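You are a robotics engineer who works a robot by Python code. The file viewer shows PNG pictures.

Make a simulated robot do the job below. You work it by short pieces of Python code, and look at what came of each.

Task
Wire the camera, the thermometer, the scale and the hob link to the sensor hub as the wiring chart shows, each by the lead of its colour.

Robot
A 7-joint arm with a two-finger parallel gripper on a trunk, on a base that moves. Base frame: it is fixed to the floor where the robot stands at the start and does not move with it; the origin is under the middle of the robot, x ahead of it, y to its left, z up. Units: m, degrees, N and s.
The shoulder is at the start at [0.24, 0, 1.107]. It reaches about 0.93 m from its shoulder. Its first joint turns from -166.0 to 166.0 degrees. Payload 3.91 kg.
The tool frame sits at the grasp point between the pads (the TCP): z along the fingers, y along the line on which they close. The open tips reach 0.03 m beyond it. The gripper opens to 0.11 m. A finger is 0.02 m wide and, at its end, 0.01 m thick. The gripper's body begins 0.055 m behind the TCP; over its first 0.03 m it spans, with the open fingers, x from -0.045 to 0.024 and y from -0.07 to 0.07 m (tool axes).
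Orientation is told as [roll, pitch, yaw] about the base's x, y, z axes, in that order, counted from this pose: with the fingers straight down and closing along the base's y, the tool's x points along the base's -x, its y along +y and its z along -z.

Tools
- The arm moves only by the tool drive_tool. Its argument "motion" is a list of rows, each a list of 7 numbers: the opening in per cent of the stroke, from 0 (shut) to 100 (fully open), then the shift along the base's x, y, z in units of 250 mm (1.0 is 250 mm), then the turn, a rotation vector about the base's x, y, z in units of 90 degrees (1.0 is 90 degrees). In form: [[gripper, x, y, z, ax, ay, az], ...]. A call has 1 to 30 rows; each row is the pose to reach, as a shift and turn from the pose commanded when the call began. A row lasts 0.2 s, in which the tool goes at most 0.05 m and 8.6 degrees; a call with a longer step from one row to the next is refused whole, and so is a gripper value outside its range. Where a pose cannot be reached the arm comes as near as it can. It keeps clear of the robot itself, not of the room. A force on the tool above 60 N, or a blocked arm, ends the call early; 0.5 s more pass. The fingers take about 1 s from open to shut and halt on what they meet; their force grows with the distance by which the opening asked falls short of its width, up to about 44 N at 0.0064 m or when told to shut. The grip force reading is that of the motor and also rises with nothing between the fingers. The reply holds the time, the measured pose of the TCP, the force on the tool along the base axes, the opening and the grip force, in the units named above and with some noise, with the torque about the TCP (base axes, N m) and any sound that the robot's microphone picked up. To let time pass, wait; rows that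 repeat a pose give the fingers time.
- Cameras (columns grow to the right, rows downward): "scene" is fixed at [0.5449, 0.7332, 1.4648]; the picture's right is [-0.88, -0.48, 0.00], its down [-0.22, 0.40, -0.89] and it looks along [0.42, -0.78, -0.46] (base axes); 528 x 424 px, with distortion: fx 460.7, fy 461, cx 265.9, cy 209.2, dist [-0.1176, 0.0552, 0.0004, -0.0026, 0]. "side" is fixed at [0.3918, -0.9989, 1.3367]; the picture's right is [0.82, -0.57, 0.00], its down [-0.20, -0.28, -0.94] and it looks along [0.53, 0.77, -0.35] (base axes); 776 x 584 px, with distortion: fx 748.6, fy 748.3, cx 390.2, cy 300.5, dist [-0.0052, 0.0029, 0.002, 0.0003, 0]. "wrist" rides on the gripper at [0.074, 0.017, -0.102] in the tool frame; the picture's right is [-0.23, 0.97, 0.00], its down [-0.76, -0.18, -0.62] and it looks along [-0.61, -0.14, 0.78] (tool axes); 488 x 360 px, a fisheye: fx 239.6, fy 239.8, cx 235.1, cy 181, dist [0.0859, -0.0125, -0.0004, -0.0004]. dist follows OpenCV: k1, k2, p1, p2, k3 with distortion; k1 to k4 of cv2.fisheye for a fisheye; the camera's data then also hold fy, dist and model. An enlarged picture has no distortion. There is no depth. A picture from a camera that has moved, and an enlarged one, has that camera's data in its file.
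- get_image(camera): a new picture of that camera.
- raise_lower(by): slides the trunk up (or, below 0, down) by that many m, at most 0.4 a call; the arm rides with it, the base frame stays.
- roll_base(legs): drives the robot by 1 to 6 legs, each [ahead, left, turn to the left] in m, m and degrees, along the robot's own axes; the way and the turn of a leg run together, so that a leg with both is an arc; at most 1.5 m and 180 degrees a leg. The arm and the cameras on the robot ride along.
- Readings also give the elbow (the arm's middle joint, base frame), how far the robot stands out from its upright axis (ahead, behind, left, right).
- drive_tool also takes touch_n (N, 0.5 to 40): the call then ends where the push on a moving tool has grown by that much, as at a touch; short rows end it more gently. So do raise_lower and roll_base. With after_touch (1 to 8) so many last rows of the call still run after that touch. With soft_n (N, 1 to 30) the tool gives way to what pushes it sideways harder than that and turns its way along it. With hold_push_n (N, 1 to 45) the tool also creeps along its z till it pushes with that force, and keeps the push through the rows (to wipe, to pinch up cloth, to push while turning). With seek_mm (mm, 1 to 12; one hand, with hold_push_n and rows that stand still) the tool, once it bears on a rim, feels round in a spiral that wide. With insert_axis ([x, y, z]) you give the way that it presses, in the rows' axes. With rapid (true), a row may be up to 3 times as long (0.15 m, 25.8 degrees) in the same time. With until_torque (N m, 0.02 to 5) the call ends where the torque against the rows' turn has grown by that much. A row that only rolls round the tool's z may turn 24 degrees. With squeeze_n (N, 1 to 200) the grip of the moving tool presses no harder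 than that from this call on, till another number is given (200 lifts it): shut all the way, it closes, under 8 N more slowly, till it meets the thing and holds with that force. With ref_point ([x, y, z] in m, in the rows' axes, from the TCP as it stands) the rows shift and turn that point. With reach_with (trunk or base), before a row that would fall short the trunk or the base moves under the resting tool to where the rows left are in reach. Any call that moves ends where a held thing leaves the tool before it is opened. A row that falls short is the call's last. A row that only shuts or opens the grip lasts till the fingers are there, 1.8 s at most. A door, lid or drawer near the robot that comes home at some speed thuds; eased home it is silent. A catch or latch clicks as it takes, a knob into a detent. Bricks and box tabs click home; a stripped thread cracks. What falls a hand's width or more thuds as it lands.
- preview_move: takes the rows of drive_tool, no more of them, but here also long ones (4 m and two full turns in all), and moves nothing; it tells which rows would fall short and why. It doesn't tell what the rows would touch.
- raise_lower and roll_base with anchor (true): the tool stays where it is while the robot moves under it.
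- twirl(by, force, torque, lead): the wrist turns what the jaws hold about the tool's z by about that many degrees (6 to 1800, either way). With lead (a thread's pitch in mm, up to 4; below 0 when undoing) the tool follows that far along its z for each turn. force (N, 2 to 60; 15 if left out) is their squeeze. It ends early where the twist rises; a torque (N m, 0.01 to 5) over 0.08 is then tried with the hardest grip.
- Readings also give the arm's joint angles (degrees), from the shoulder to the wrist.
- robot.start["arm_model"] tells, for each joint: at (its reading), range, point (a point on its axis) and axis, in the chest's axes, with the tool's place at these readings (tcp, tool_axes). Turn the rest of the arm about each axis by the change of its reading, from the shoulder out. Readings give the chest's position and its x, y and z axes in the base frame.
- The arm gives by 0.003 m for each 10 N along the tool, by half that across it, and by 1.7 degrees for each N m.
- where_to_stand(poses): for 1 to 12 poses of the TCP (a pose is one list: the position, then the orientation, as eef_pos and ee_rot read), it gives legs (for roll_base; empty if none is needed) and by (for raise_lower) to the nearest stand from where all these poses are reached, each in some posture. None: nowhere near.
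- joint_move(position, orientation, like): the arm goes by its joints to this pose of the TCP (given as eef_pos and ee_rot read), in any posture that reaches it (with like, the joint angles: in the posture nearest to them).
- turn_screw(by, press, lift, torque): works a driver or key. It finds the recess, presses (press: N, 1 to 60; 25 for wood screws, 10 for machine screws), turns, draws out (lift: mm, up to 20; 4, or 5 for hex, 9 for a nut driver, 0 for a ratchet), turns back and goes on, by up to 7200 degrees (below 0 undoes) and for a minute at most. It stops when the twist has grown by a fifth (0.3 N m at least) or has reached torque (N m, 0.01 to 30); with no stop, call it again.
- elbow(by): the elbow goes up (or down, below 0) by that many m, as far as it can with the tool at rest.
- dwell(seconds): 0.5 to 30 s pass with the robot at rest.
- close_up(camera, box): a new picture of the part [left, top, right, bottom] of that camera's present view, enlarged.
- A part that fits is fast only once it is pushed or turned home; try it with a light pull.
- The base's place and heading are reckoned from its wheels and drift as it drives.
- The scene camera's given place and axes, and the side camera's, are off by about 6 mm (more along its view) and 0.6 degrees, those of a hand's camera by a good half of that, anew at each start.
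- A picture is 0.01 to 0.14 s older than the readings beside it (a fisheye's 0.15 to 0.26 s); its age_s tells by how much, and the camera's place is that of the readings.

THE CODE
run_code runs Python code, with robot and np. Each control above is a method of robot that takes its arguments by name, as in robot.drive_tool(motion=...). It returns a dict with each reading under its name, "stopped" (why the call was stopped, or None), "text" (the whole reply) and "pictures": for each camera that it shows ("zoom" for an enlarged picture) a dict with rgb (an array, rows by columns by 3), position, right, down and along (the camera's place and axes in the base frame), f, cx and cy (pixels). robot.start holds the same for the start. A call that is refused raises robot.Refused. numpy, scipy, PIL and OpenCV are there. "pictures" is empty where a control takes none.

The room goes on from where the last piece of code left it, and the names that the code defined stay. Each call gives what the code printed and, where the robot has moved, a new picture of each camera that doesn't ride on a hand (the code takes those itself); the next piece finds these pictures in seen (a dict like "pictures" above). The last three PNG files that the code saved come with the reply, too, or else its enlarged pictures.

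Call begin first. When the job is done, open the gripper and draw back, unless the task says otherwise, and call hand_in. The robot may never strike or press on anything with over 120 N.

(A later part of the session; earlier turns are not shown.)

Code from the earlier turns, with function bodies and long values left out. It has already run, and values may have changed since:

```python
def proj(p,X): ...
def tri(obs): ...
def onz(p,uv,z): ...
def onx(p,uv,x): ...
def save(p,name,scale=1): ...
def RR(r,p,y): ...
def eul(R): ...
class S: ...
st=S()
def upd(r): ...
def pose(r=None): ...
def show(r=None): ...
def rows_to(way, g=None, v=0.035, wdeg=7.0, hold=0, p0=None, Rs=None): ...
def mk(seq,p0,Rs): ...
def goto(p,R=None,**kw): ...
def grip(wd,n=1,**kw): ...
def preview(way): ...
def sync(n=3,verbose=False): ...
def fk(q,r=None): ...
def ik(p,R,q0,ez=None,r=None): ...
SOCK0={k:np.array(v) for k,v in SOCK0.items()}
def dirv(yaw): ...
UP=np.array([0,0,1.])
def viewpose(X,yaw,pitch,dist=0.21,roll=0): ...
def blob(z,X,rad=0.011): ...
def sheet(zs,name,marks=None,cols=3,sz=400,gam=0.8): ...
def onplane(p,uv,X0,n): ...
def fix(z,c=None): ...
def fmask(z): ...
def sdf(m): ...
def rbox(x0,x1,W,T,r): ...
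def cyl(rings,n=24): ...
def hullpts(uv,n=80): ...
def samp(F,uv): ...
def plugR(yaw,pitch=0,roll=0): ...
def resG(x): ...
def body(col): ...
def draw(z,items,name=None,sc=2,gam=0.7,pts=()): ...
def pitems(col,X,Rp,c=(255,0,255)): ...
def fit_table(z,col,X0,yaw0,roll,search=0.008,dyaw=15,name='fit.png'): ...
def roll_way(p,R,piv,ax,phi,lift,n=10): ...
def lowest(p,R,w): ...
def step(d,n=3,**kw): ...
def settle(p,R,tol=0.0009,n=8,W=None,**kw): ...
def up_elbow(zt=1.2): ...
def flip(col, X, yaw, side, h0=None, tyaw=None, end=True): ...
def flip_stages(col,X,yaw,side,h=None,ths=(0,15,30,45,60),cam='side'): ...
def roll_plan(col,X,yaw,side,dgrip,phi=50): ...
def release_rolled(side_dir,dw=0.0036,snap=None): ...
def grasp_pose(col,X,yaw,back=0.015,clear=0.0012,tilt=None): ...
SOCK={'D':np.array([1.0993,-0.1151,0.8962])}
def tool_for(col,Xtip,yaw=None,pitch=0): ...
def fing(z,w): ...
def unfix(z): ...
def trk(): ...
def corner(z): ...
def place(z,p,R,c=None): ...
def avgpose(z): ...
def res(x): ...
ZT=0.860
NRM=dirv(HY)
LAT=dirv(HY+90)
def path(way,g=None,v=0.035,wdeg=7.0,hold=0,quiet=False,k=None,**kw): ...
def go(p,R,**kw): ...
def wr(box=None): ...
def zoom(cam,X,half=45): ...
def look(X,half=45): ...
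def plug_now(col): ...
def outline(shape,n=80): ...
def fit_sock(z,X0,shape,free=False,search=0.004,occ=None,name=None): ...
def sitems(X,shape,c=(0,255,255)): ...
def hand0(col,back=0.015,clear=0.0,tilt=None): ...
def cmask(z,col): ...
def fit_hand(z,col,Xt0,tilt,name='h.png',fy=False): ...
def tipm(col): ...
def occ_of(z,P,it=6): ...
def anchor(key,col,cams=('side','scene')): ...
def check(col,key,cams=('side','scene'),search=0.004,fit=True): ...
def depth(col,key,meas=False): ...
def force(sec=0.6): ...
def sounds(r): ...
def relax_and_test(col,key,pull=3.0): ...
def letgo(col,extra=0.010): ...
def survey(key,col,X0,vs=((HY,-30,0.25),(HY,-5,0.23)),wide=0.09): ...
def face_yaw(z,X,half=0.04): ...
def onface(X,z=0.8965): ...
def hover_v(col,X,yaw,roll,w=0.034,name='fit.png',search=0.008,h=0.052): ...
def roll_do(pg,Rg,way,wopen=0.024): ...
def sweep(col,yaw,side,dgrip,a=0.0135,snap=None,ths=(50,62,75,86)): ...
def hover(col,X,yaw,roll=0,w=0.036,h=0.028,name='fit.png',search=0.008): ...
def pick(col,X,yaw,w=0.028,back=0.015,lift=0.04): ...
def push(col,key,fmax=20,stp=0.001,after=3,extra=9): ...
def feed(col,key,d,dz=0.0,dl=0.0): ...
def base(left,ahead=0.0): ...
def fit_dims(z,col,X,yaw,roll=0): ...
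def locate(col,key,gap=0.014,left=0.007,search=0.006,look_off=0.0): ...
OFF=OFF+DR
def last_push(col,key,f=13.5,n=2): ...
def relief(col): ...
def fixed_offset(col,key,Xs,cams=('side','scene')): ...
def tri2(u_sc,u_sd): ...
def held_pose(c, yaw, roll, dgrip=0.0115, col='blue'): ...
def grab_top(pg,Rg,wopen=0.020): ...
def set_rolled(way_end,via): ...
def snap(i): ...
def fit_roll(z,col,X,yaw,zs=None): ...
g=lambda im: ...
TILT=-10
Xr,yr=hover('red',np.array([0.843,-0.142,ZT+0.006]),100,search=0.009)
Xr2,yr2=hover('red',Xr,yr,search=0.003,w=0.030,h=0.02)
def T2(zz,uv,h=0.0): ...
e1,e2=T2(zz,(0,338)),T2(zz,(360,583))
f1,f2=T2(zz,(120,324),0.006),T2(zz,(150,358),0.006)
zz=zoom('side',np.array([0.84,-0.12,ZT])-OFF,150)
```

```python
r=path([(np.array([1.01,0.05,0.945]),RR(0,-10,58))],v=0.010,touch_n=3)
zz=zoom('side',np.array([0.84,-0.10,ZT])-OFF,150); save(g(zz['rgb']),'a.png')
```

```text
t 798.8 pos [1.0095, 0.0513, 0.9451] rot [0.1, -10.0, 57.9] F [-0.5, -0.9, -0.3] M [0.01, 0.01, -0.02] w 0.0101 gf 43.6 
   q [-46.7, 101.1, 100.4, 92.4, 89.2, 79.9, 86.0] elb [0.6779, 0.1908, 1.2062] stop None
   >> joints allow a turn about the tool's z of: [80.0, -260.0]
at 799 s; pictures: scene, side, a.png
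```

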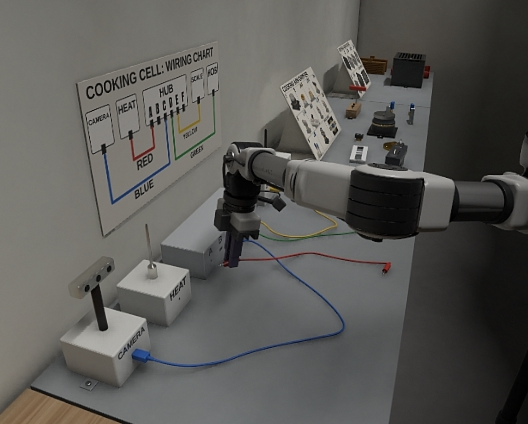

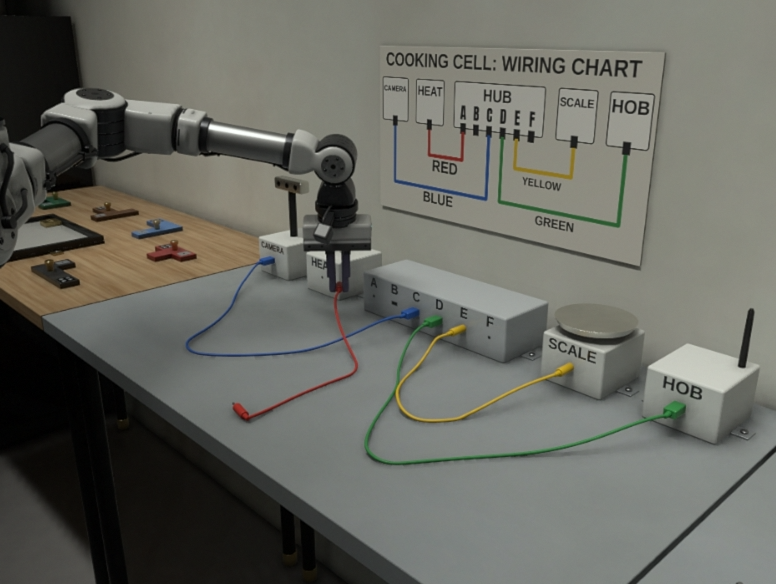

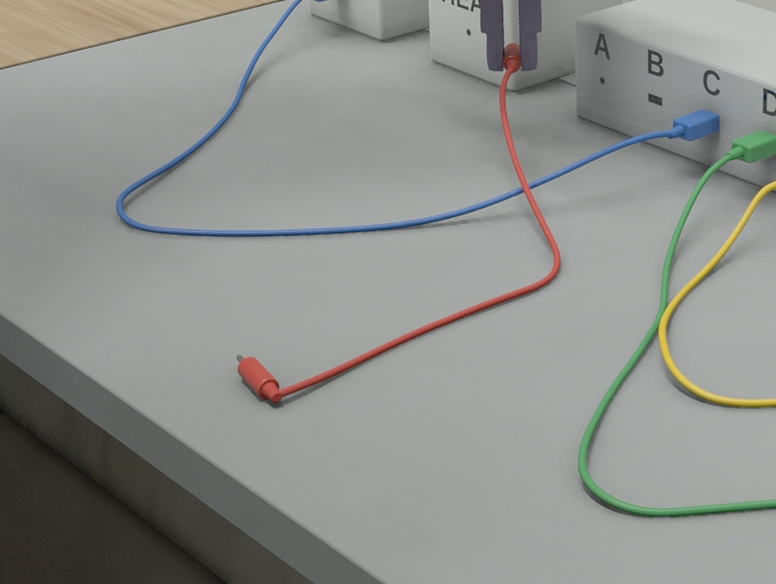

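```python
p,R=tool_for('red',SOCK['A']-NRM*0.019+LAT*0.010+UP*0.012)
r=path([(p,R)],v=0.008,wdeg=4,touch_n=3)
X,Rp,T=plug_now('red'); z=look(X-Rp[:,0]*0.006); st.Xt,st.Rt=fit_hand(z,'red',st.Xt,TILT)
SOCK['A']=locate('red','A',gap=0.015,left=0.010)
show()
```

```text
t 802.0 pos [1.0195, 0.0425, 0.9357] rot [0.2, -9.9, 9.4] F [0.2, 0.1, -0.5] M [-0.03, -0.02, 0.01] w 0.0101 gf 43.9 
   q [-49.2, 98.0, 98.7, 93.3, 89.6, 73.9, 135.6] elb [0.6669, 0.2013, 1.1887] stop None
   >> joints allow a turn about the tool's z of: [30.0, -300.0]
in hand [-0.0165  0.      0.0286] shift [-0.0123  0.    ]
A moved by ahead -0.8 left -0.6 mm, score 35
t 804.2 pos [1.0228, 0.0421, 0.9214] rot [0.2, -9.9, 9.5] F [-0.4, 0.3, 0.2] M [-0.02, 0.0, 0.0] w 0.0101 gf 44.1 
   q [-48.5, 97.0, 99.6, 92.3, 90.4, 73.1, 135.7] elb [0.6691, 0.2034, 1.1822] stop None
   >> mean force: [-0.08, 0.43, 0.28]
at 804 s; pictures: scene, side, h.png, loc.png
```

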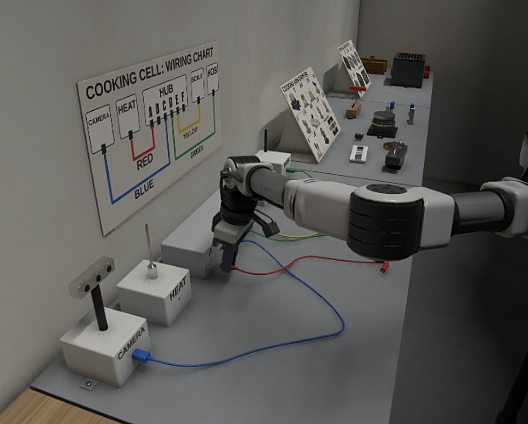

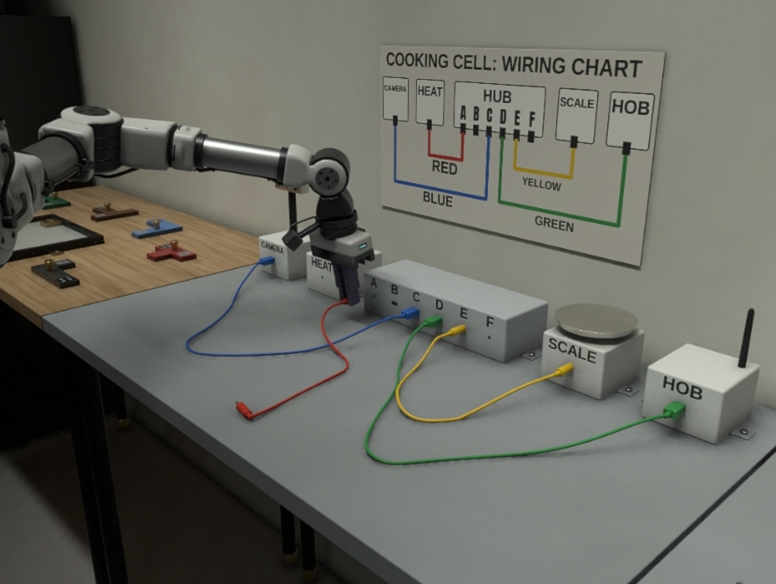

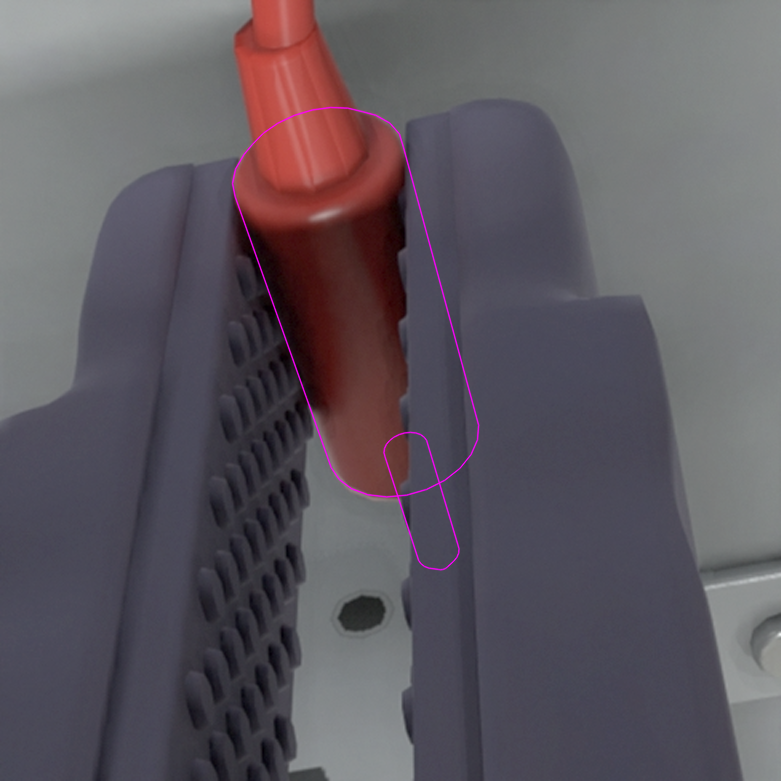

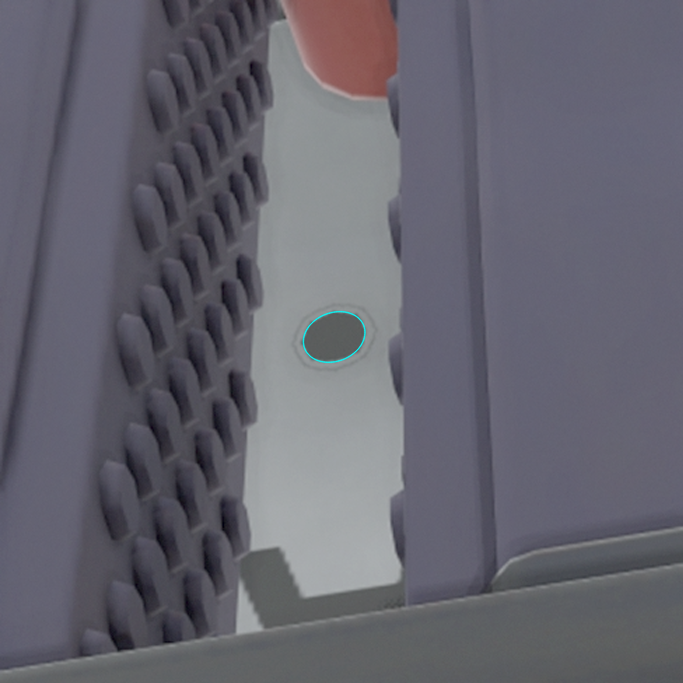

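```python
p,R=tool_for('red',SOCK['A']-NRM*0.005); go(p,R,v=0.004,touch_n=3)
Xs,d=check('red','A',fit=False)
```

```text
socket - tip: ahead 4.9 left -0.11 up -0.05 mm (score 0)
at 806 s; pictures: scene, side, chk.png, chk2.png
```

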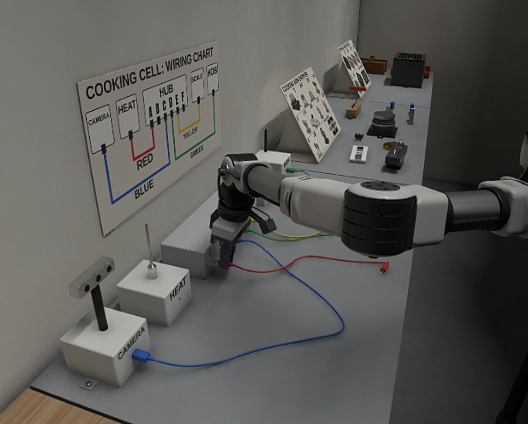

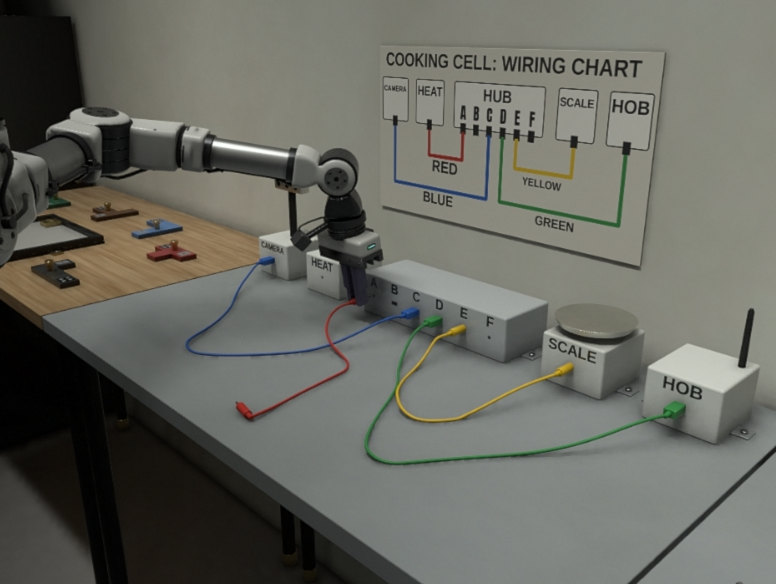

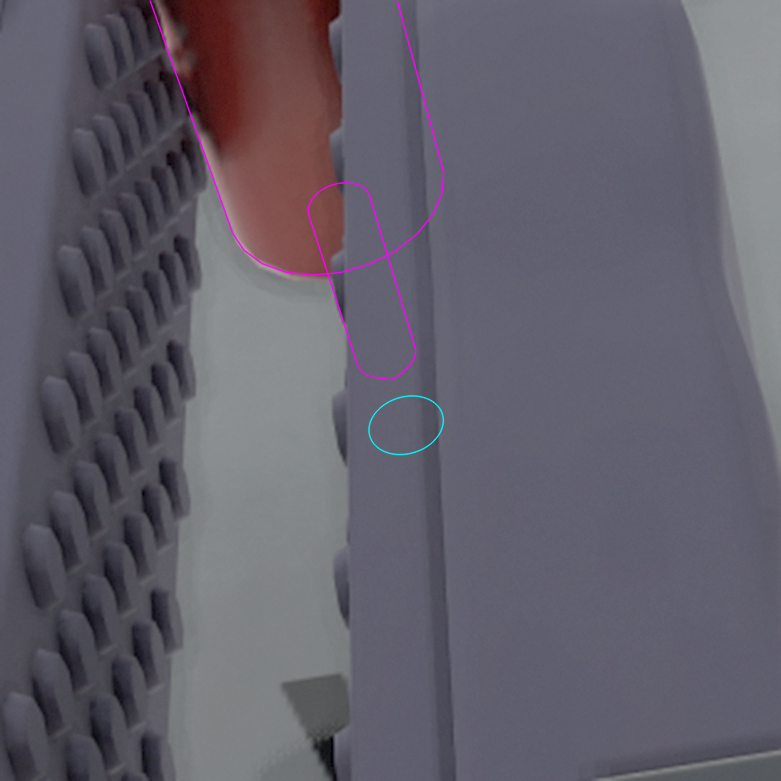

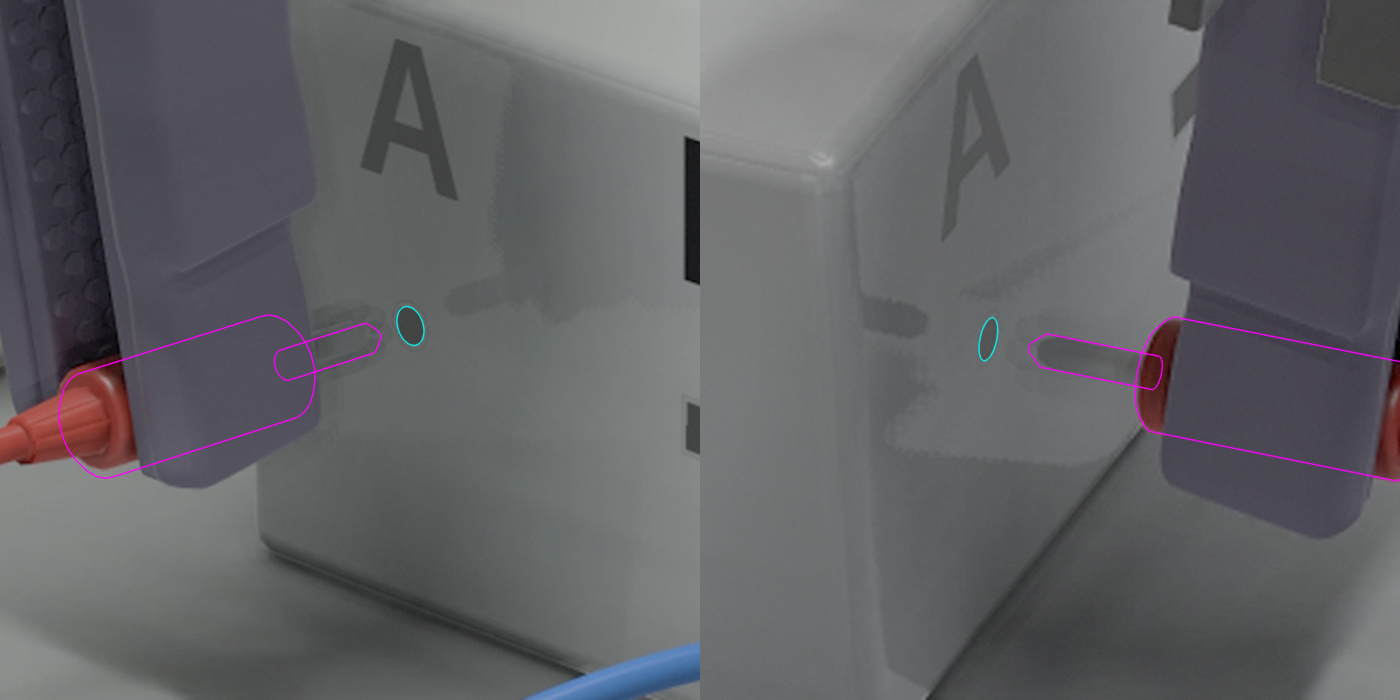

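```python
dp=feed('red','A',d,dz=-0.0003,dl=-0.0006)
if dp>3.5:
    ok=push('red','A'); print(ok)
a=zoom('side',SOCK0['A']-NRM*0.008,22)['rgb']; b=zoom('scene',SOCK0['A']-NRM*0.008,18)['rgb']
save(g(a),'a.png'); save(g(b),'b.png')
```

```text
fed to 8.0 8.0 [ 2.7  0.9 -1.7] ["stopped in row 14: the force on the tool changed by as much as was asked; the commanded pose now lies on the row's line, as far along as the tool got"]
depth 9.0 8.0 F [ 0.1  0.4 -2.2] []
depth 10.0 8.0 F [-0.7  0.5 -2.3] []
depth 11.0 8.1 F [-2.6 -0.2 -2. ] []
depth 12.0 8.6 F [-3.2 -0.8 -2.9] []
depth 13.0 10.5 F [-4.8  0.  -0.5] []
depth 14.0 9.9 F [-7.2  0.2 -0.4] []
depth 15.0 9.9 F [-7.5  0.1 -0.2] []
depth 16.0 11.2 F [-9.3 -0.2 -1.9] []
depth 17.0 11.7 F [-11.2   0.7   0.1] []
depth 18.0 15.1 F [-9.3  0.2 -1.8] []
depth 19.0 14.8 F [-9.1 -0.3 -2.5] ['heard: snap']
depth 20.0 15.4 F [-9.2 -0.2 -0.5] []
depth 21.0 15.6 F [-11.3   0.1  -2.1] []
depth 22.0 15.6 F [-14.5  -0.2  -0.6] []
True
at 823 s; pictures: scene, side, a.png, b.png
```

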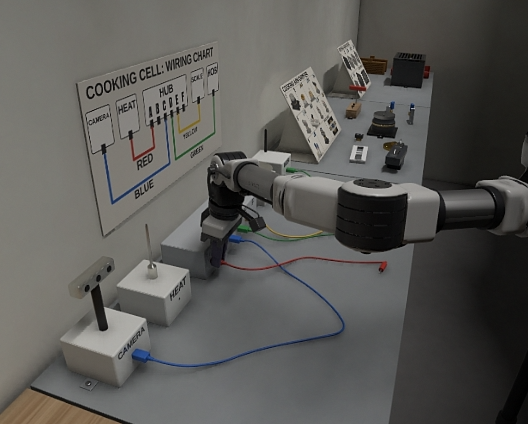

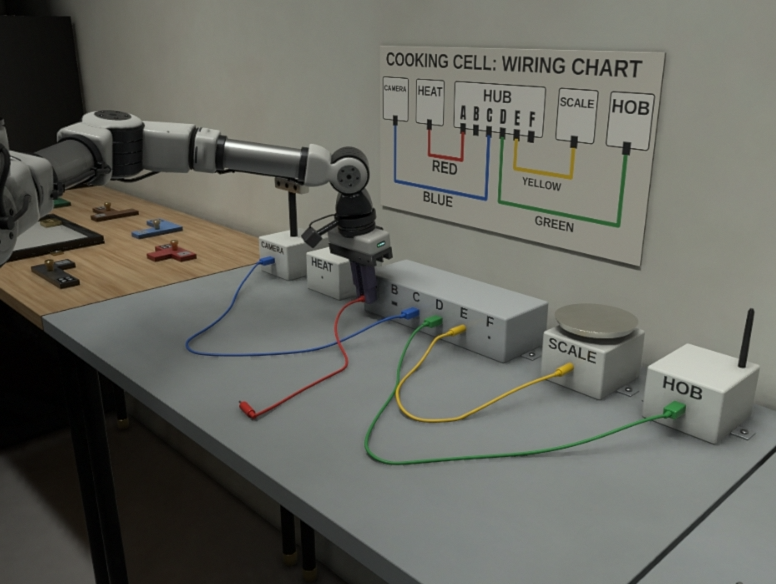

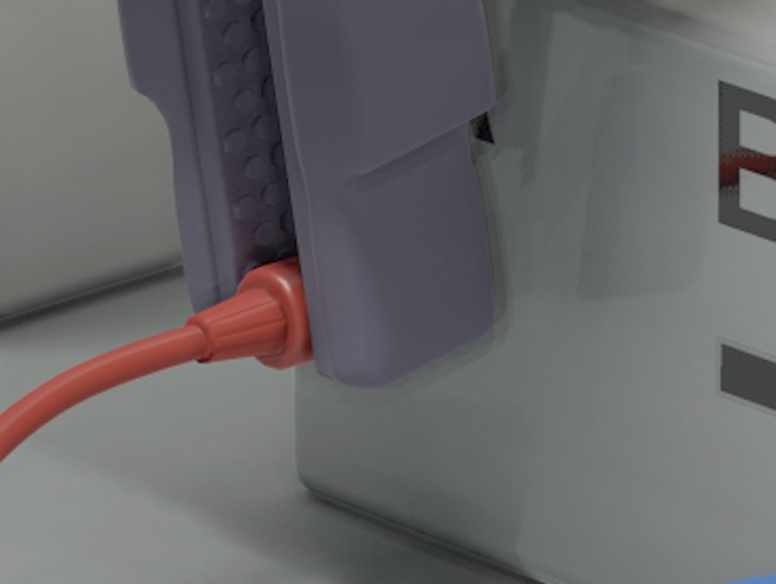

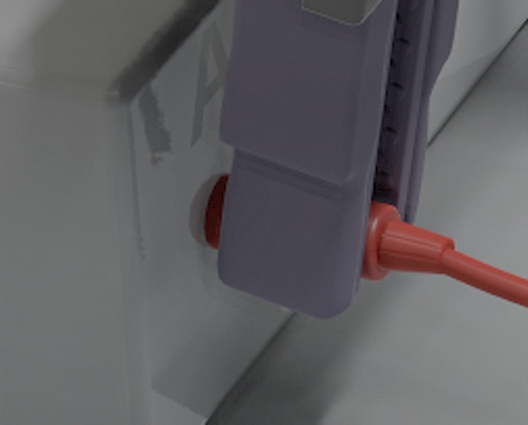

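```python
relax_and_test('red','A',pull=2.5); letgo('red')
a=zoom('side',SOCK0['A']-NRM*0.012,22)['rgb']; b=zoom('scene',SOCK0['A']-NRM*0.012,18)['rgb']
save(g(a),'a.png'); save(g(b),'b.png')
zz=zoom('side',np.array([0.76,-0.16,ZT])-OFF,50); save(g(zz['rgb']),'c.png'); show()
```

```text
relaxed 17.1 15.3 [-0.5 -0.3 -3. ]
pull 16.5 15.3 [ 0.1 -1.1 -2.7] []
pull 15.9 15.2 [ 3.2 -1.  -1.4] []
reseat 15.5 [-8.8  0.1 -1.2] []
ease 15.4 [-2.7 -0.5 -2.1]
open 0.0203 []
None []
t 835.3 pos [1.0304, 0.0344, 0.9711] rot [0.1, -10.1, 9.0] F [-0.7, 0.2, -0.3] M [-0.03, 0.03, -0.01] w 0.0203 gf 0.1 
   q [-47.4, 100.4, 96.1, 90.8, 86.7, 76.4, 136.9] elb [0.6733, 0.1931, 1.2056] stop None
   >> joints allow a turn about the tool's z of: [30.0, -310.0]
at 835 s; pictures: scene, side, a.png, b.png, c.png
```

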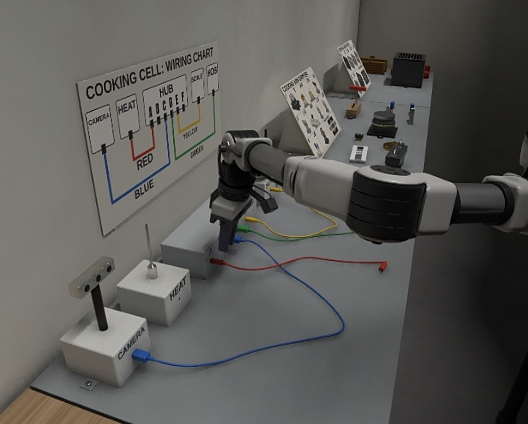

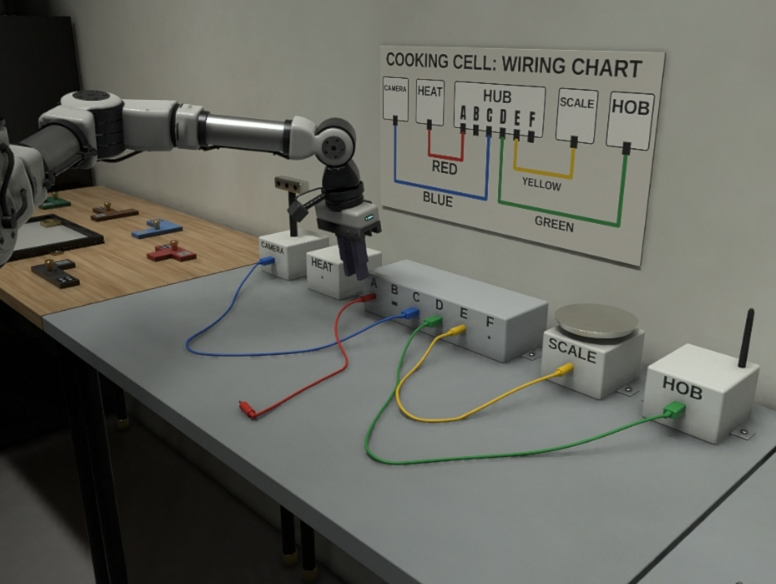

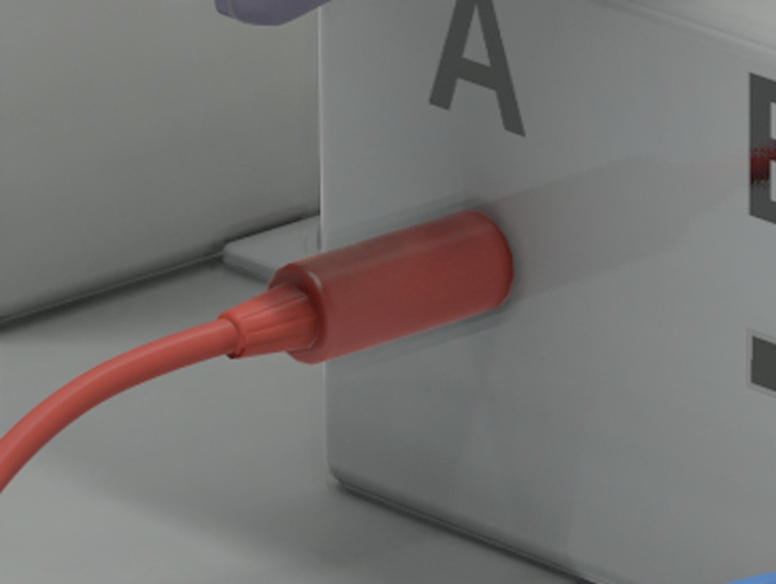

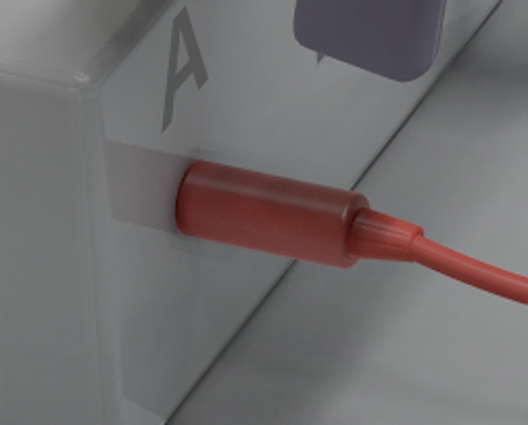

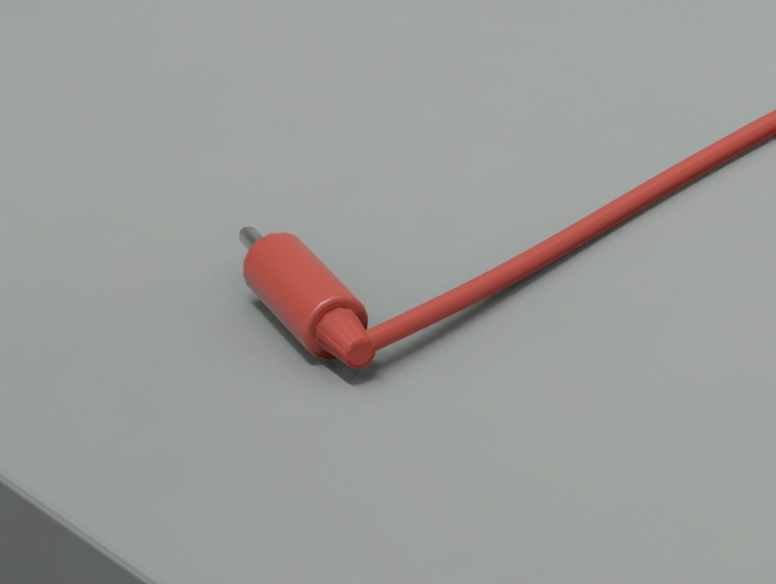

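```python
f1,f2=T2(zz,(268,256),0.006),T2(zz,(340,328),0.006); print(f1,f2)
yw=np.degrees(np.arctan2(*(f1-f2)[[1,0]])); print(yw)
Xg=f1+np.array([-0.004,-0.006,0])
p,R=grasp_pose('red',Xg,yw,back=0.016)
print(ik(p,R,[-35,100,100,130,90,85,10]))
preview([(np.array([0.95,0.0,1.0]),RR(0,-10,30)),(np.array([0.76,-0.15,0.98]),RR(0,-10,yw)),(p,R)])
```

```text
[ 0.7441 -0.1464  0.866 ] [ 0.7436 -0.1772  0.866 ]
89.02059235092807
(array([-34.7,  98.9, 103. , 139.1,  93.4,  84.8,  -3.4]), 0.0, array([0.731, 0.139, 1.191]))
every row is in reach
at 835 s; pictures: scene, side
```

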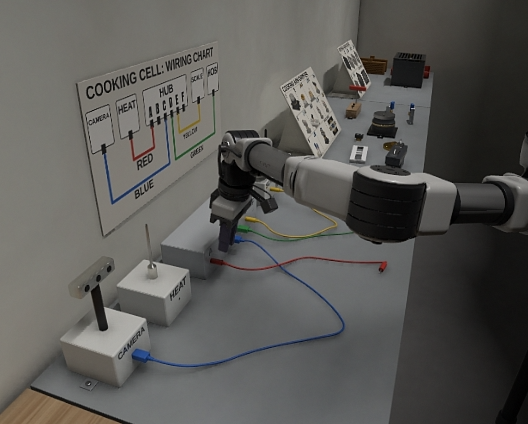

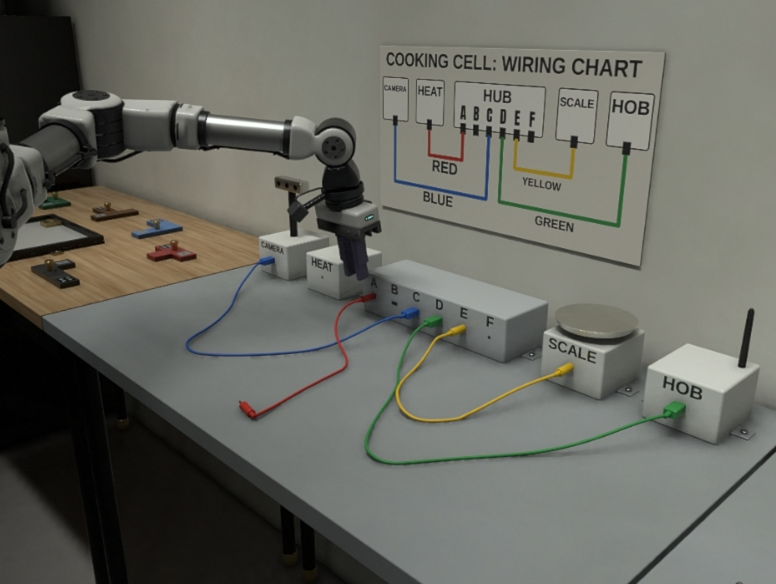

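```python
r=path([(np.array([0.95,0.0,1.0]),RR(0,-10,30)),(np.array([0.745,-0.165,0.98]),RR(0,-10,yw))])
Xr,yr=hover('red',Xg,yw,search=0.008); show()
```

```text
t 838.2 pos [0.7441, -0.1668, 0.9795] rot [-0.1, -10.3, 88.8] F [-0.2, 0.3, 0.4] M [-0.01, -0.03, -0.01] w 0.0203 gf 0.1 
   q [-39.3, 108.0, 88.8, 139.3, 77.5, 87.4, 1.9] elb [0.7007, 0.1506, 1.2522] stop None
   >> joints allow a turn about the tool's z of: [170.0, -170.0]
red front [ 0.7407 -0.1516  0.866 ] yaw 88.5 median px 0.51
t 839.6 pos [0.7385, -0.1783, 0.9193] rot [0.0, -10.3, 88.9] F [-0.5, 0.4, -0.3] M [-0.01, -0.01, 0.01] w 0.0362 gf 0.1 
   q [-34.1, 104.2, 99.7, 139.9, 87.4, 83.2, -3.5] elb [0.7314, 0.1331, 1.2244] stop None
   >> mean force: [0.46, 0.21, 0.21]
at 840 s; pictures: scene, side, fit.png
```

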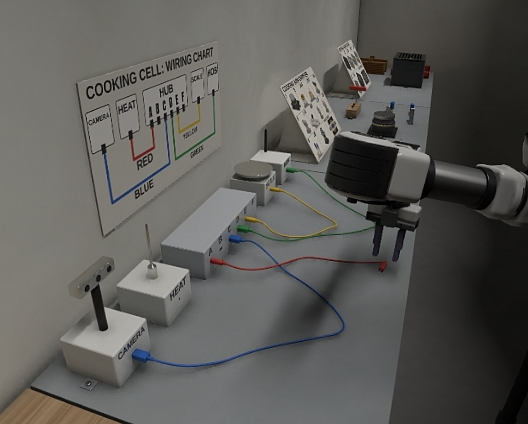

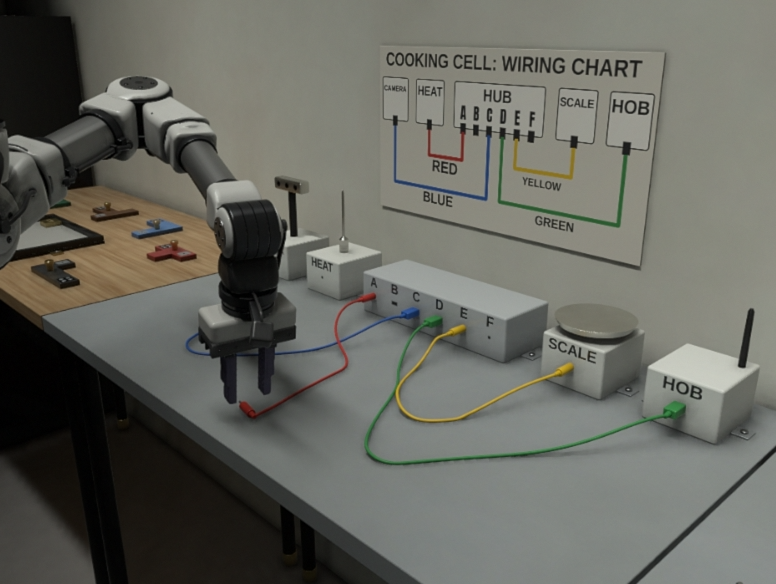

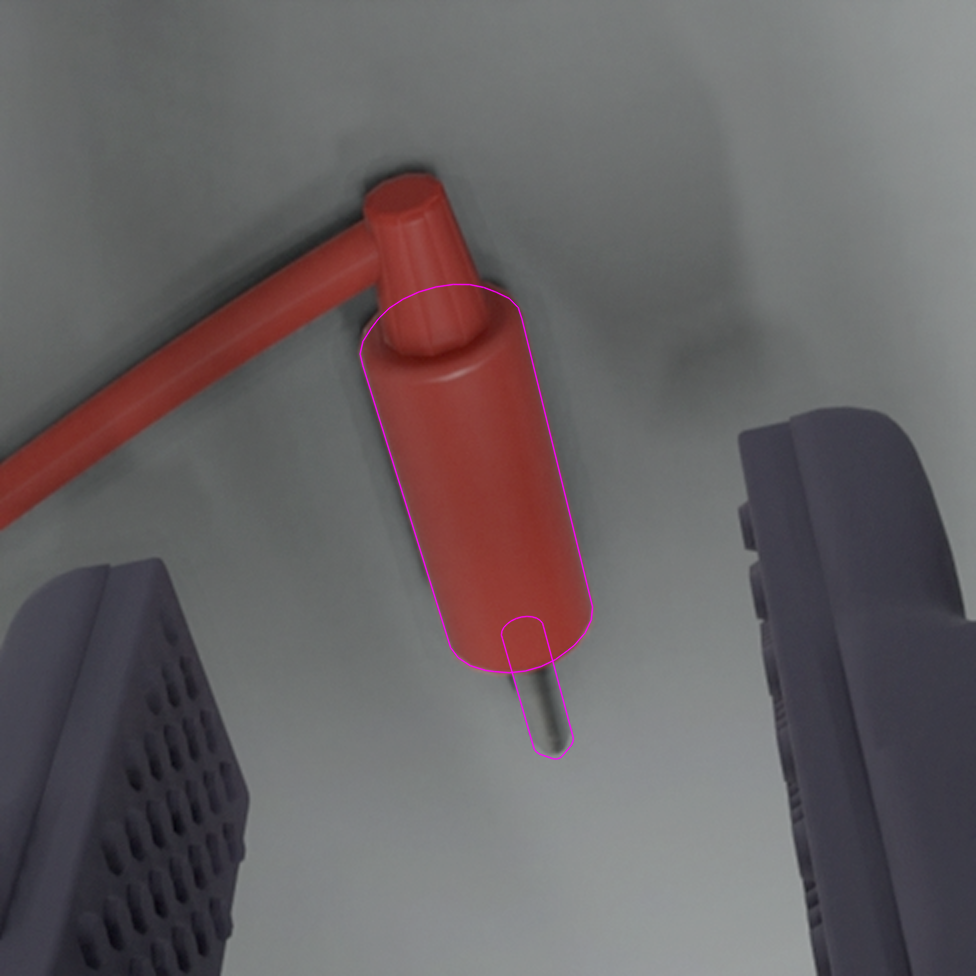

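```python
Xr2,yr2=hover('red',Xr,yr,search=0.003,w=0.028,h=0.02)
if np.linalg.norm(Xr2-Xr)<0.002 and abs(yr2-yr)<3:
    print(pick('red',Xr2,yr2,w=0.022,back=0.016,lift=0.03))
show()
```

```text
red front [ 0.7393 -0.1534  0.866 ] yaw 88.2 median px 0.33
t 840.9 pos [0.7378, -0.1737, 0.9107] rot [0.0, -10.2, 88.3] F [0.3, -0.5, 0.0] M [0.02, -0.05, 0.02] w 0.0286 gf 0.1 
   q [-34.5, 103.8, 100.9, 139.8, 88.6, 82.7, -2.6] elb [0.7284, 0.1357, 1.2237] stop None
   >> mean force: [0.25, 0.39, 0.43]
at 841 s; pictures: scene, side, fit.png
```

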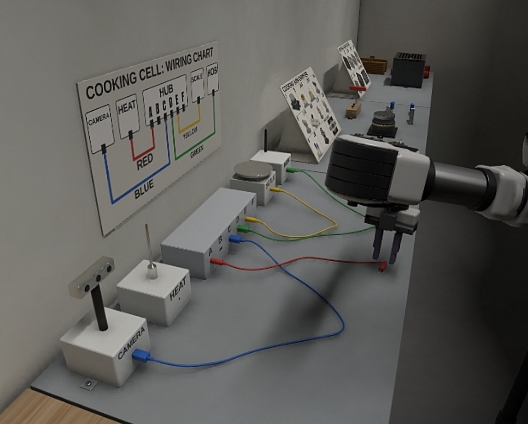

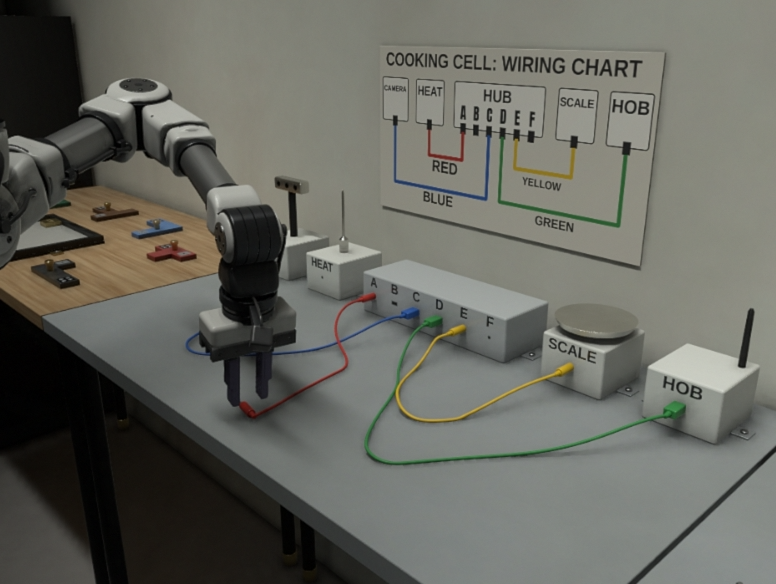

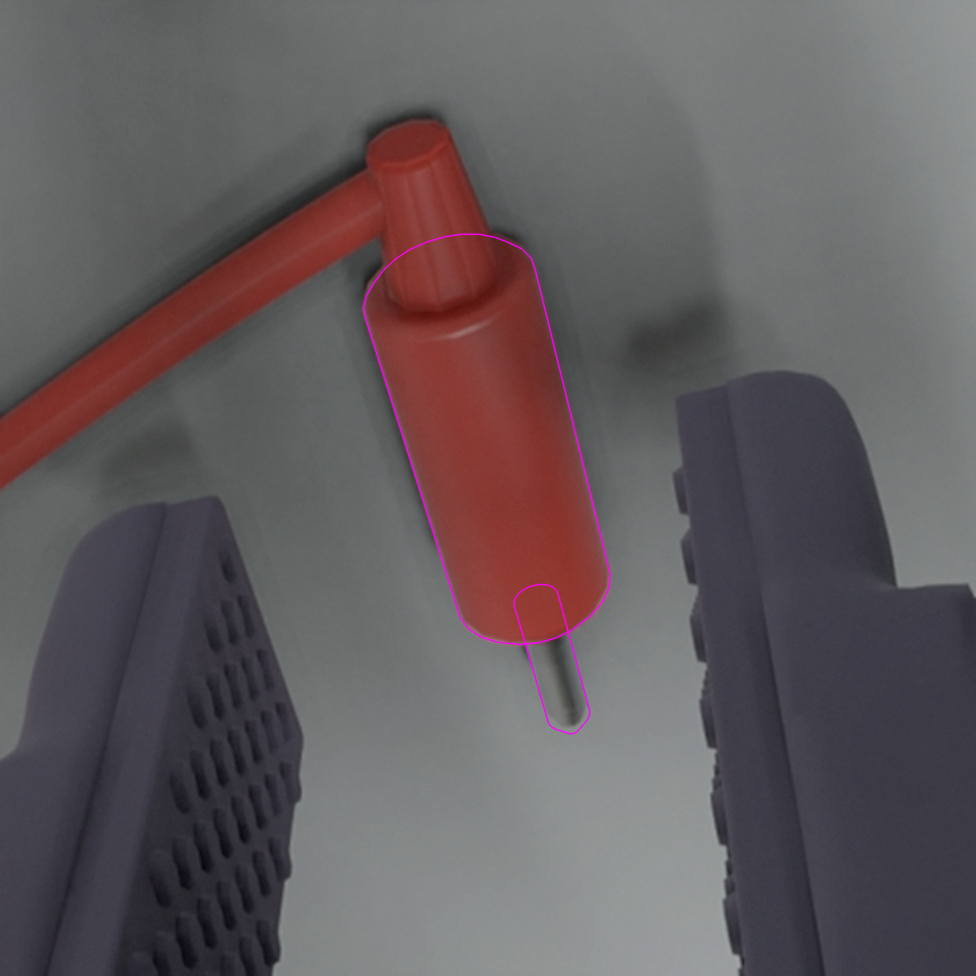

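```python
print(st.cp,pose()[0],st.k)
Xr3,yr3=hover('red',Xr2,yr2,search=0.003,w=0.028,h=0.02,name=None)
print(st.cp,pose()[0])
if np.linalg.norm(Xr3-Xr2)<0.0015 and abs(yr3-yr2)<3:
    print(pick('red',Xr3,yr3,w=0.022,back=0.016,lift=0.03))
show()
```

```text
[ 0.7397 -0.175   0.9119] [ 0.7378 -0.1737  0.9107] 0.15
red front [ 0.7382 -0.1533  0.866 ] yaw 88.1 median px 0.29
[ 0.7386 -0.1771  0.9122] [ 0.7382 -0.1769  0.9114]
touch True z 0.8922 aim 0.8913
held 0.0103 44.1
None 0.0103
in hand [-0.0169  0.      0.0286] shift [0.3886 0.    ]
True
t 849.0 pos [0.7381, -0.1732, 0.922] rot [0.0, -10.2, 88.3] F [-0.6, -0.4, -0.4] M [0.01, 0.0, 0.02] w 0.0103 gf 43.7 
   q [-35.1, 104.8, 99.2, 140.1, 86.9, 83.0, -2.2] elb [0.7199, 0.1378, 1.2264] stop None
   >> mean force: [-0.15, 0.38, 0.42]
at 849 s; pictures: scene, side, h.png
```

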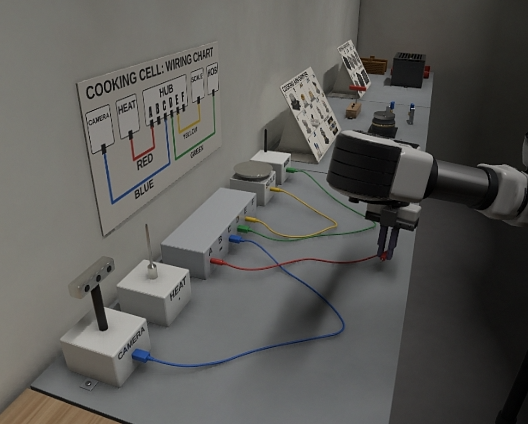

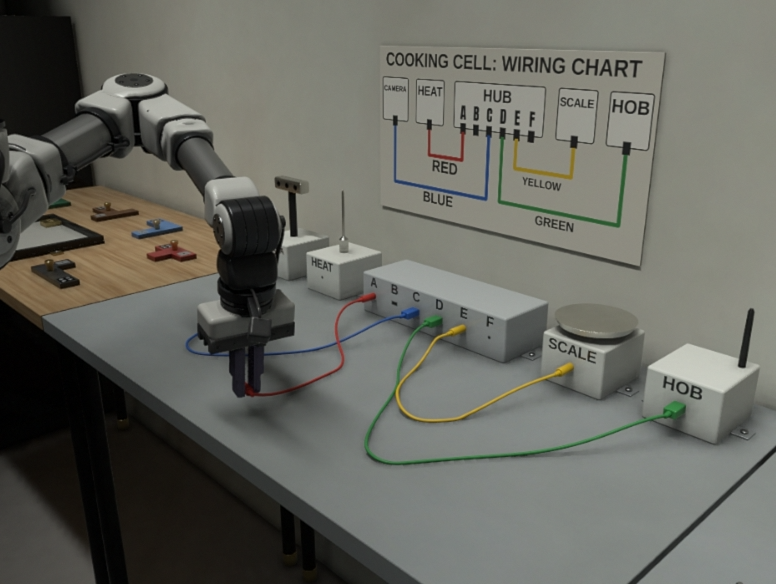

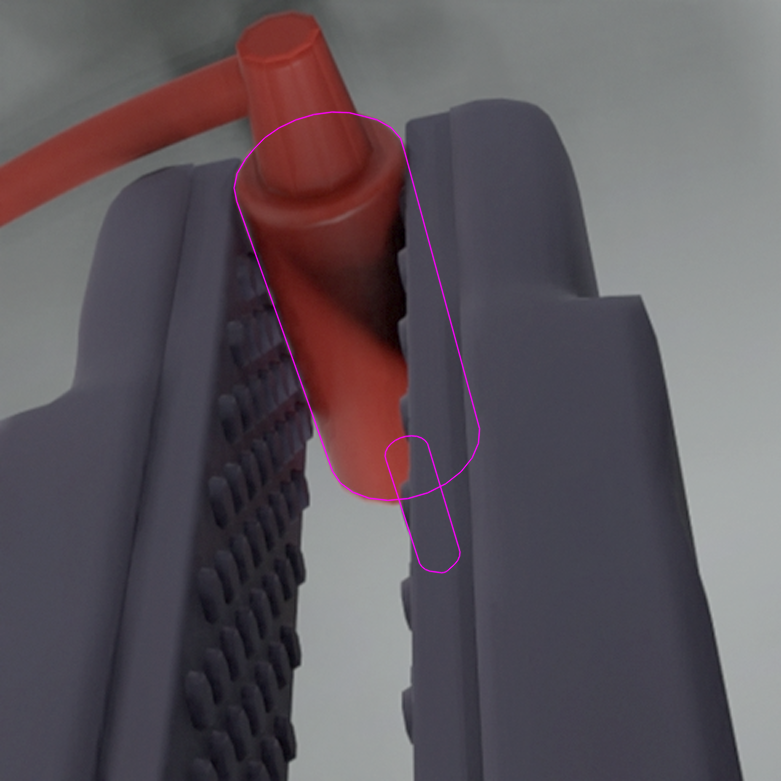

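```python
way=[(np.array([0.76,-0.10,0.965]),RR(0,-10,90)),(np.array([0.77,0.02,0.975]),RR(0,-10,88)),(np.array([0.80,0.13,0.975]),RR(0,-10,80)),(np.array([0.88,0.19,0.965]),RR(0,-10,55))]
preview(way)
r=path(way,v=0.015,wdeg=4,touch_n=3)
```

```text
every row is in reach
t 866.4 pos [0.8802, 0.1902, 0.9651] rot [0.1, -9.8, 55.0] F [-0.5, -0.5, -0.6] M [0.0, 0.0, 0.02] w 0.0103 gf 43.6 
   q [-75.8, 101.7, 94.7, 108.8, 90.1, 79.9, 101.0] elb [0.5193, 0.2647, 1.2141] stop None
   >> joints allow a turn about the tool's z of: [70.0, -270.0]
at 866 s; pictures: scene, side
```

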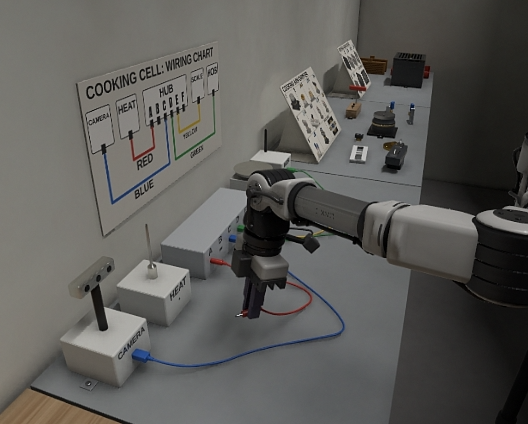

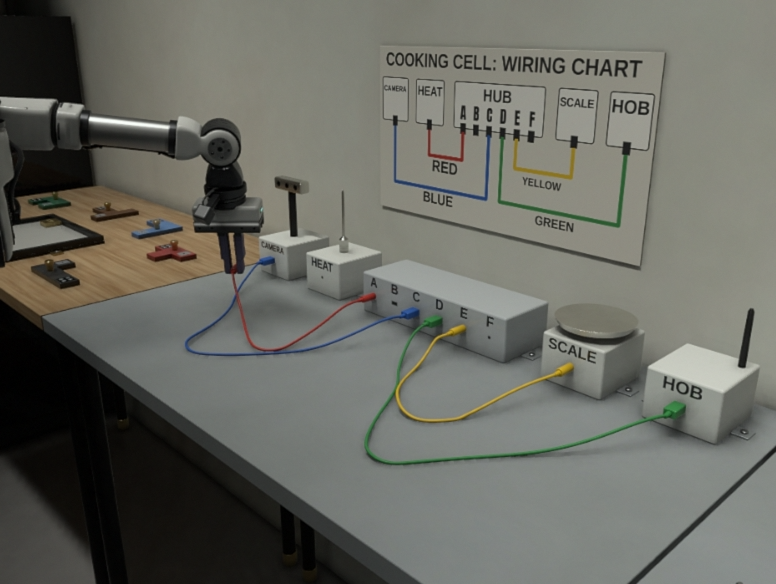

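```python
p,R=tool_for('red',SOCK['heat']-NRM*0.022+LAT*0.010+UP*0.008)
way=[(np.array([0.95,0.195,0.945]),RR(0,-10,28)),(p,R)]
preview(way)
r=path(way,v=0.010,wdeg=4,touch_n=3)
if not r['stopped']:
    X,Rp,T=plug_now('red'); z=look(X-Rp[:,0]*0.006); st.Xt,st.Rt=fit_hand(z,'red',st.Xt,TILT)
    SOCK['heat']=locate('red','heat',gap=0.015,left=0.010)
show()
```

```text
every row is in reach
t 871.7 pos [0.9906, 0.1839, 0.9284] rot [0.2, -10.1, 9.2] F [-0.3, -0.2, -0.5] M [0.0, -0.02, 0.0] w 0.0103 gf 44.2 
   q [-61.6, 94.5, 96.4, 87.9, 89.8, 74.8, 153.6] elb [0.6011, 0.243, 1.1643] stop None
   >> joints allow a turn about the tool's z of: [10.0, -320.0]
in hand [-0.0168  0.      0.0286] shift [-0.1016  0.    ]
heat moved by ahead 1.1 left 0.1 mm, score 32
t 873.6 pos [0.9985, 0.1843, 0.9213] rot [0.1, -10.0, 9.4] F [0.0, 0.6, -0.5] M [0.03, -0.03, -0.03] w 0.0103 gf 44.1 
   q [-60.3, 93.8, 96.9, 85.8, 90.0, 74.4, 154.2] elb [0.6087, 0.2408, 1.1567] stop None
   >> mean force: [-0.14, 0.04, -0.4]
at 874 s; pictures: scene, side, h.png, loc.png
```

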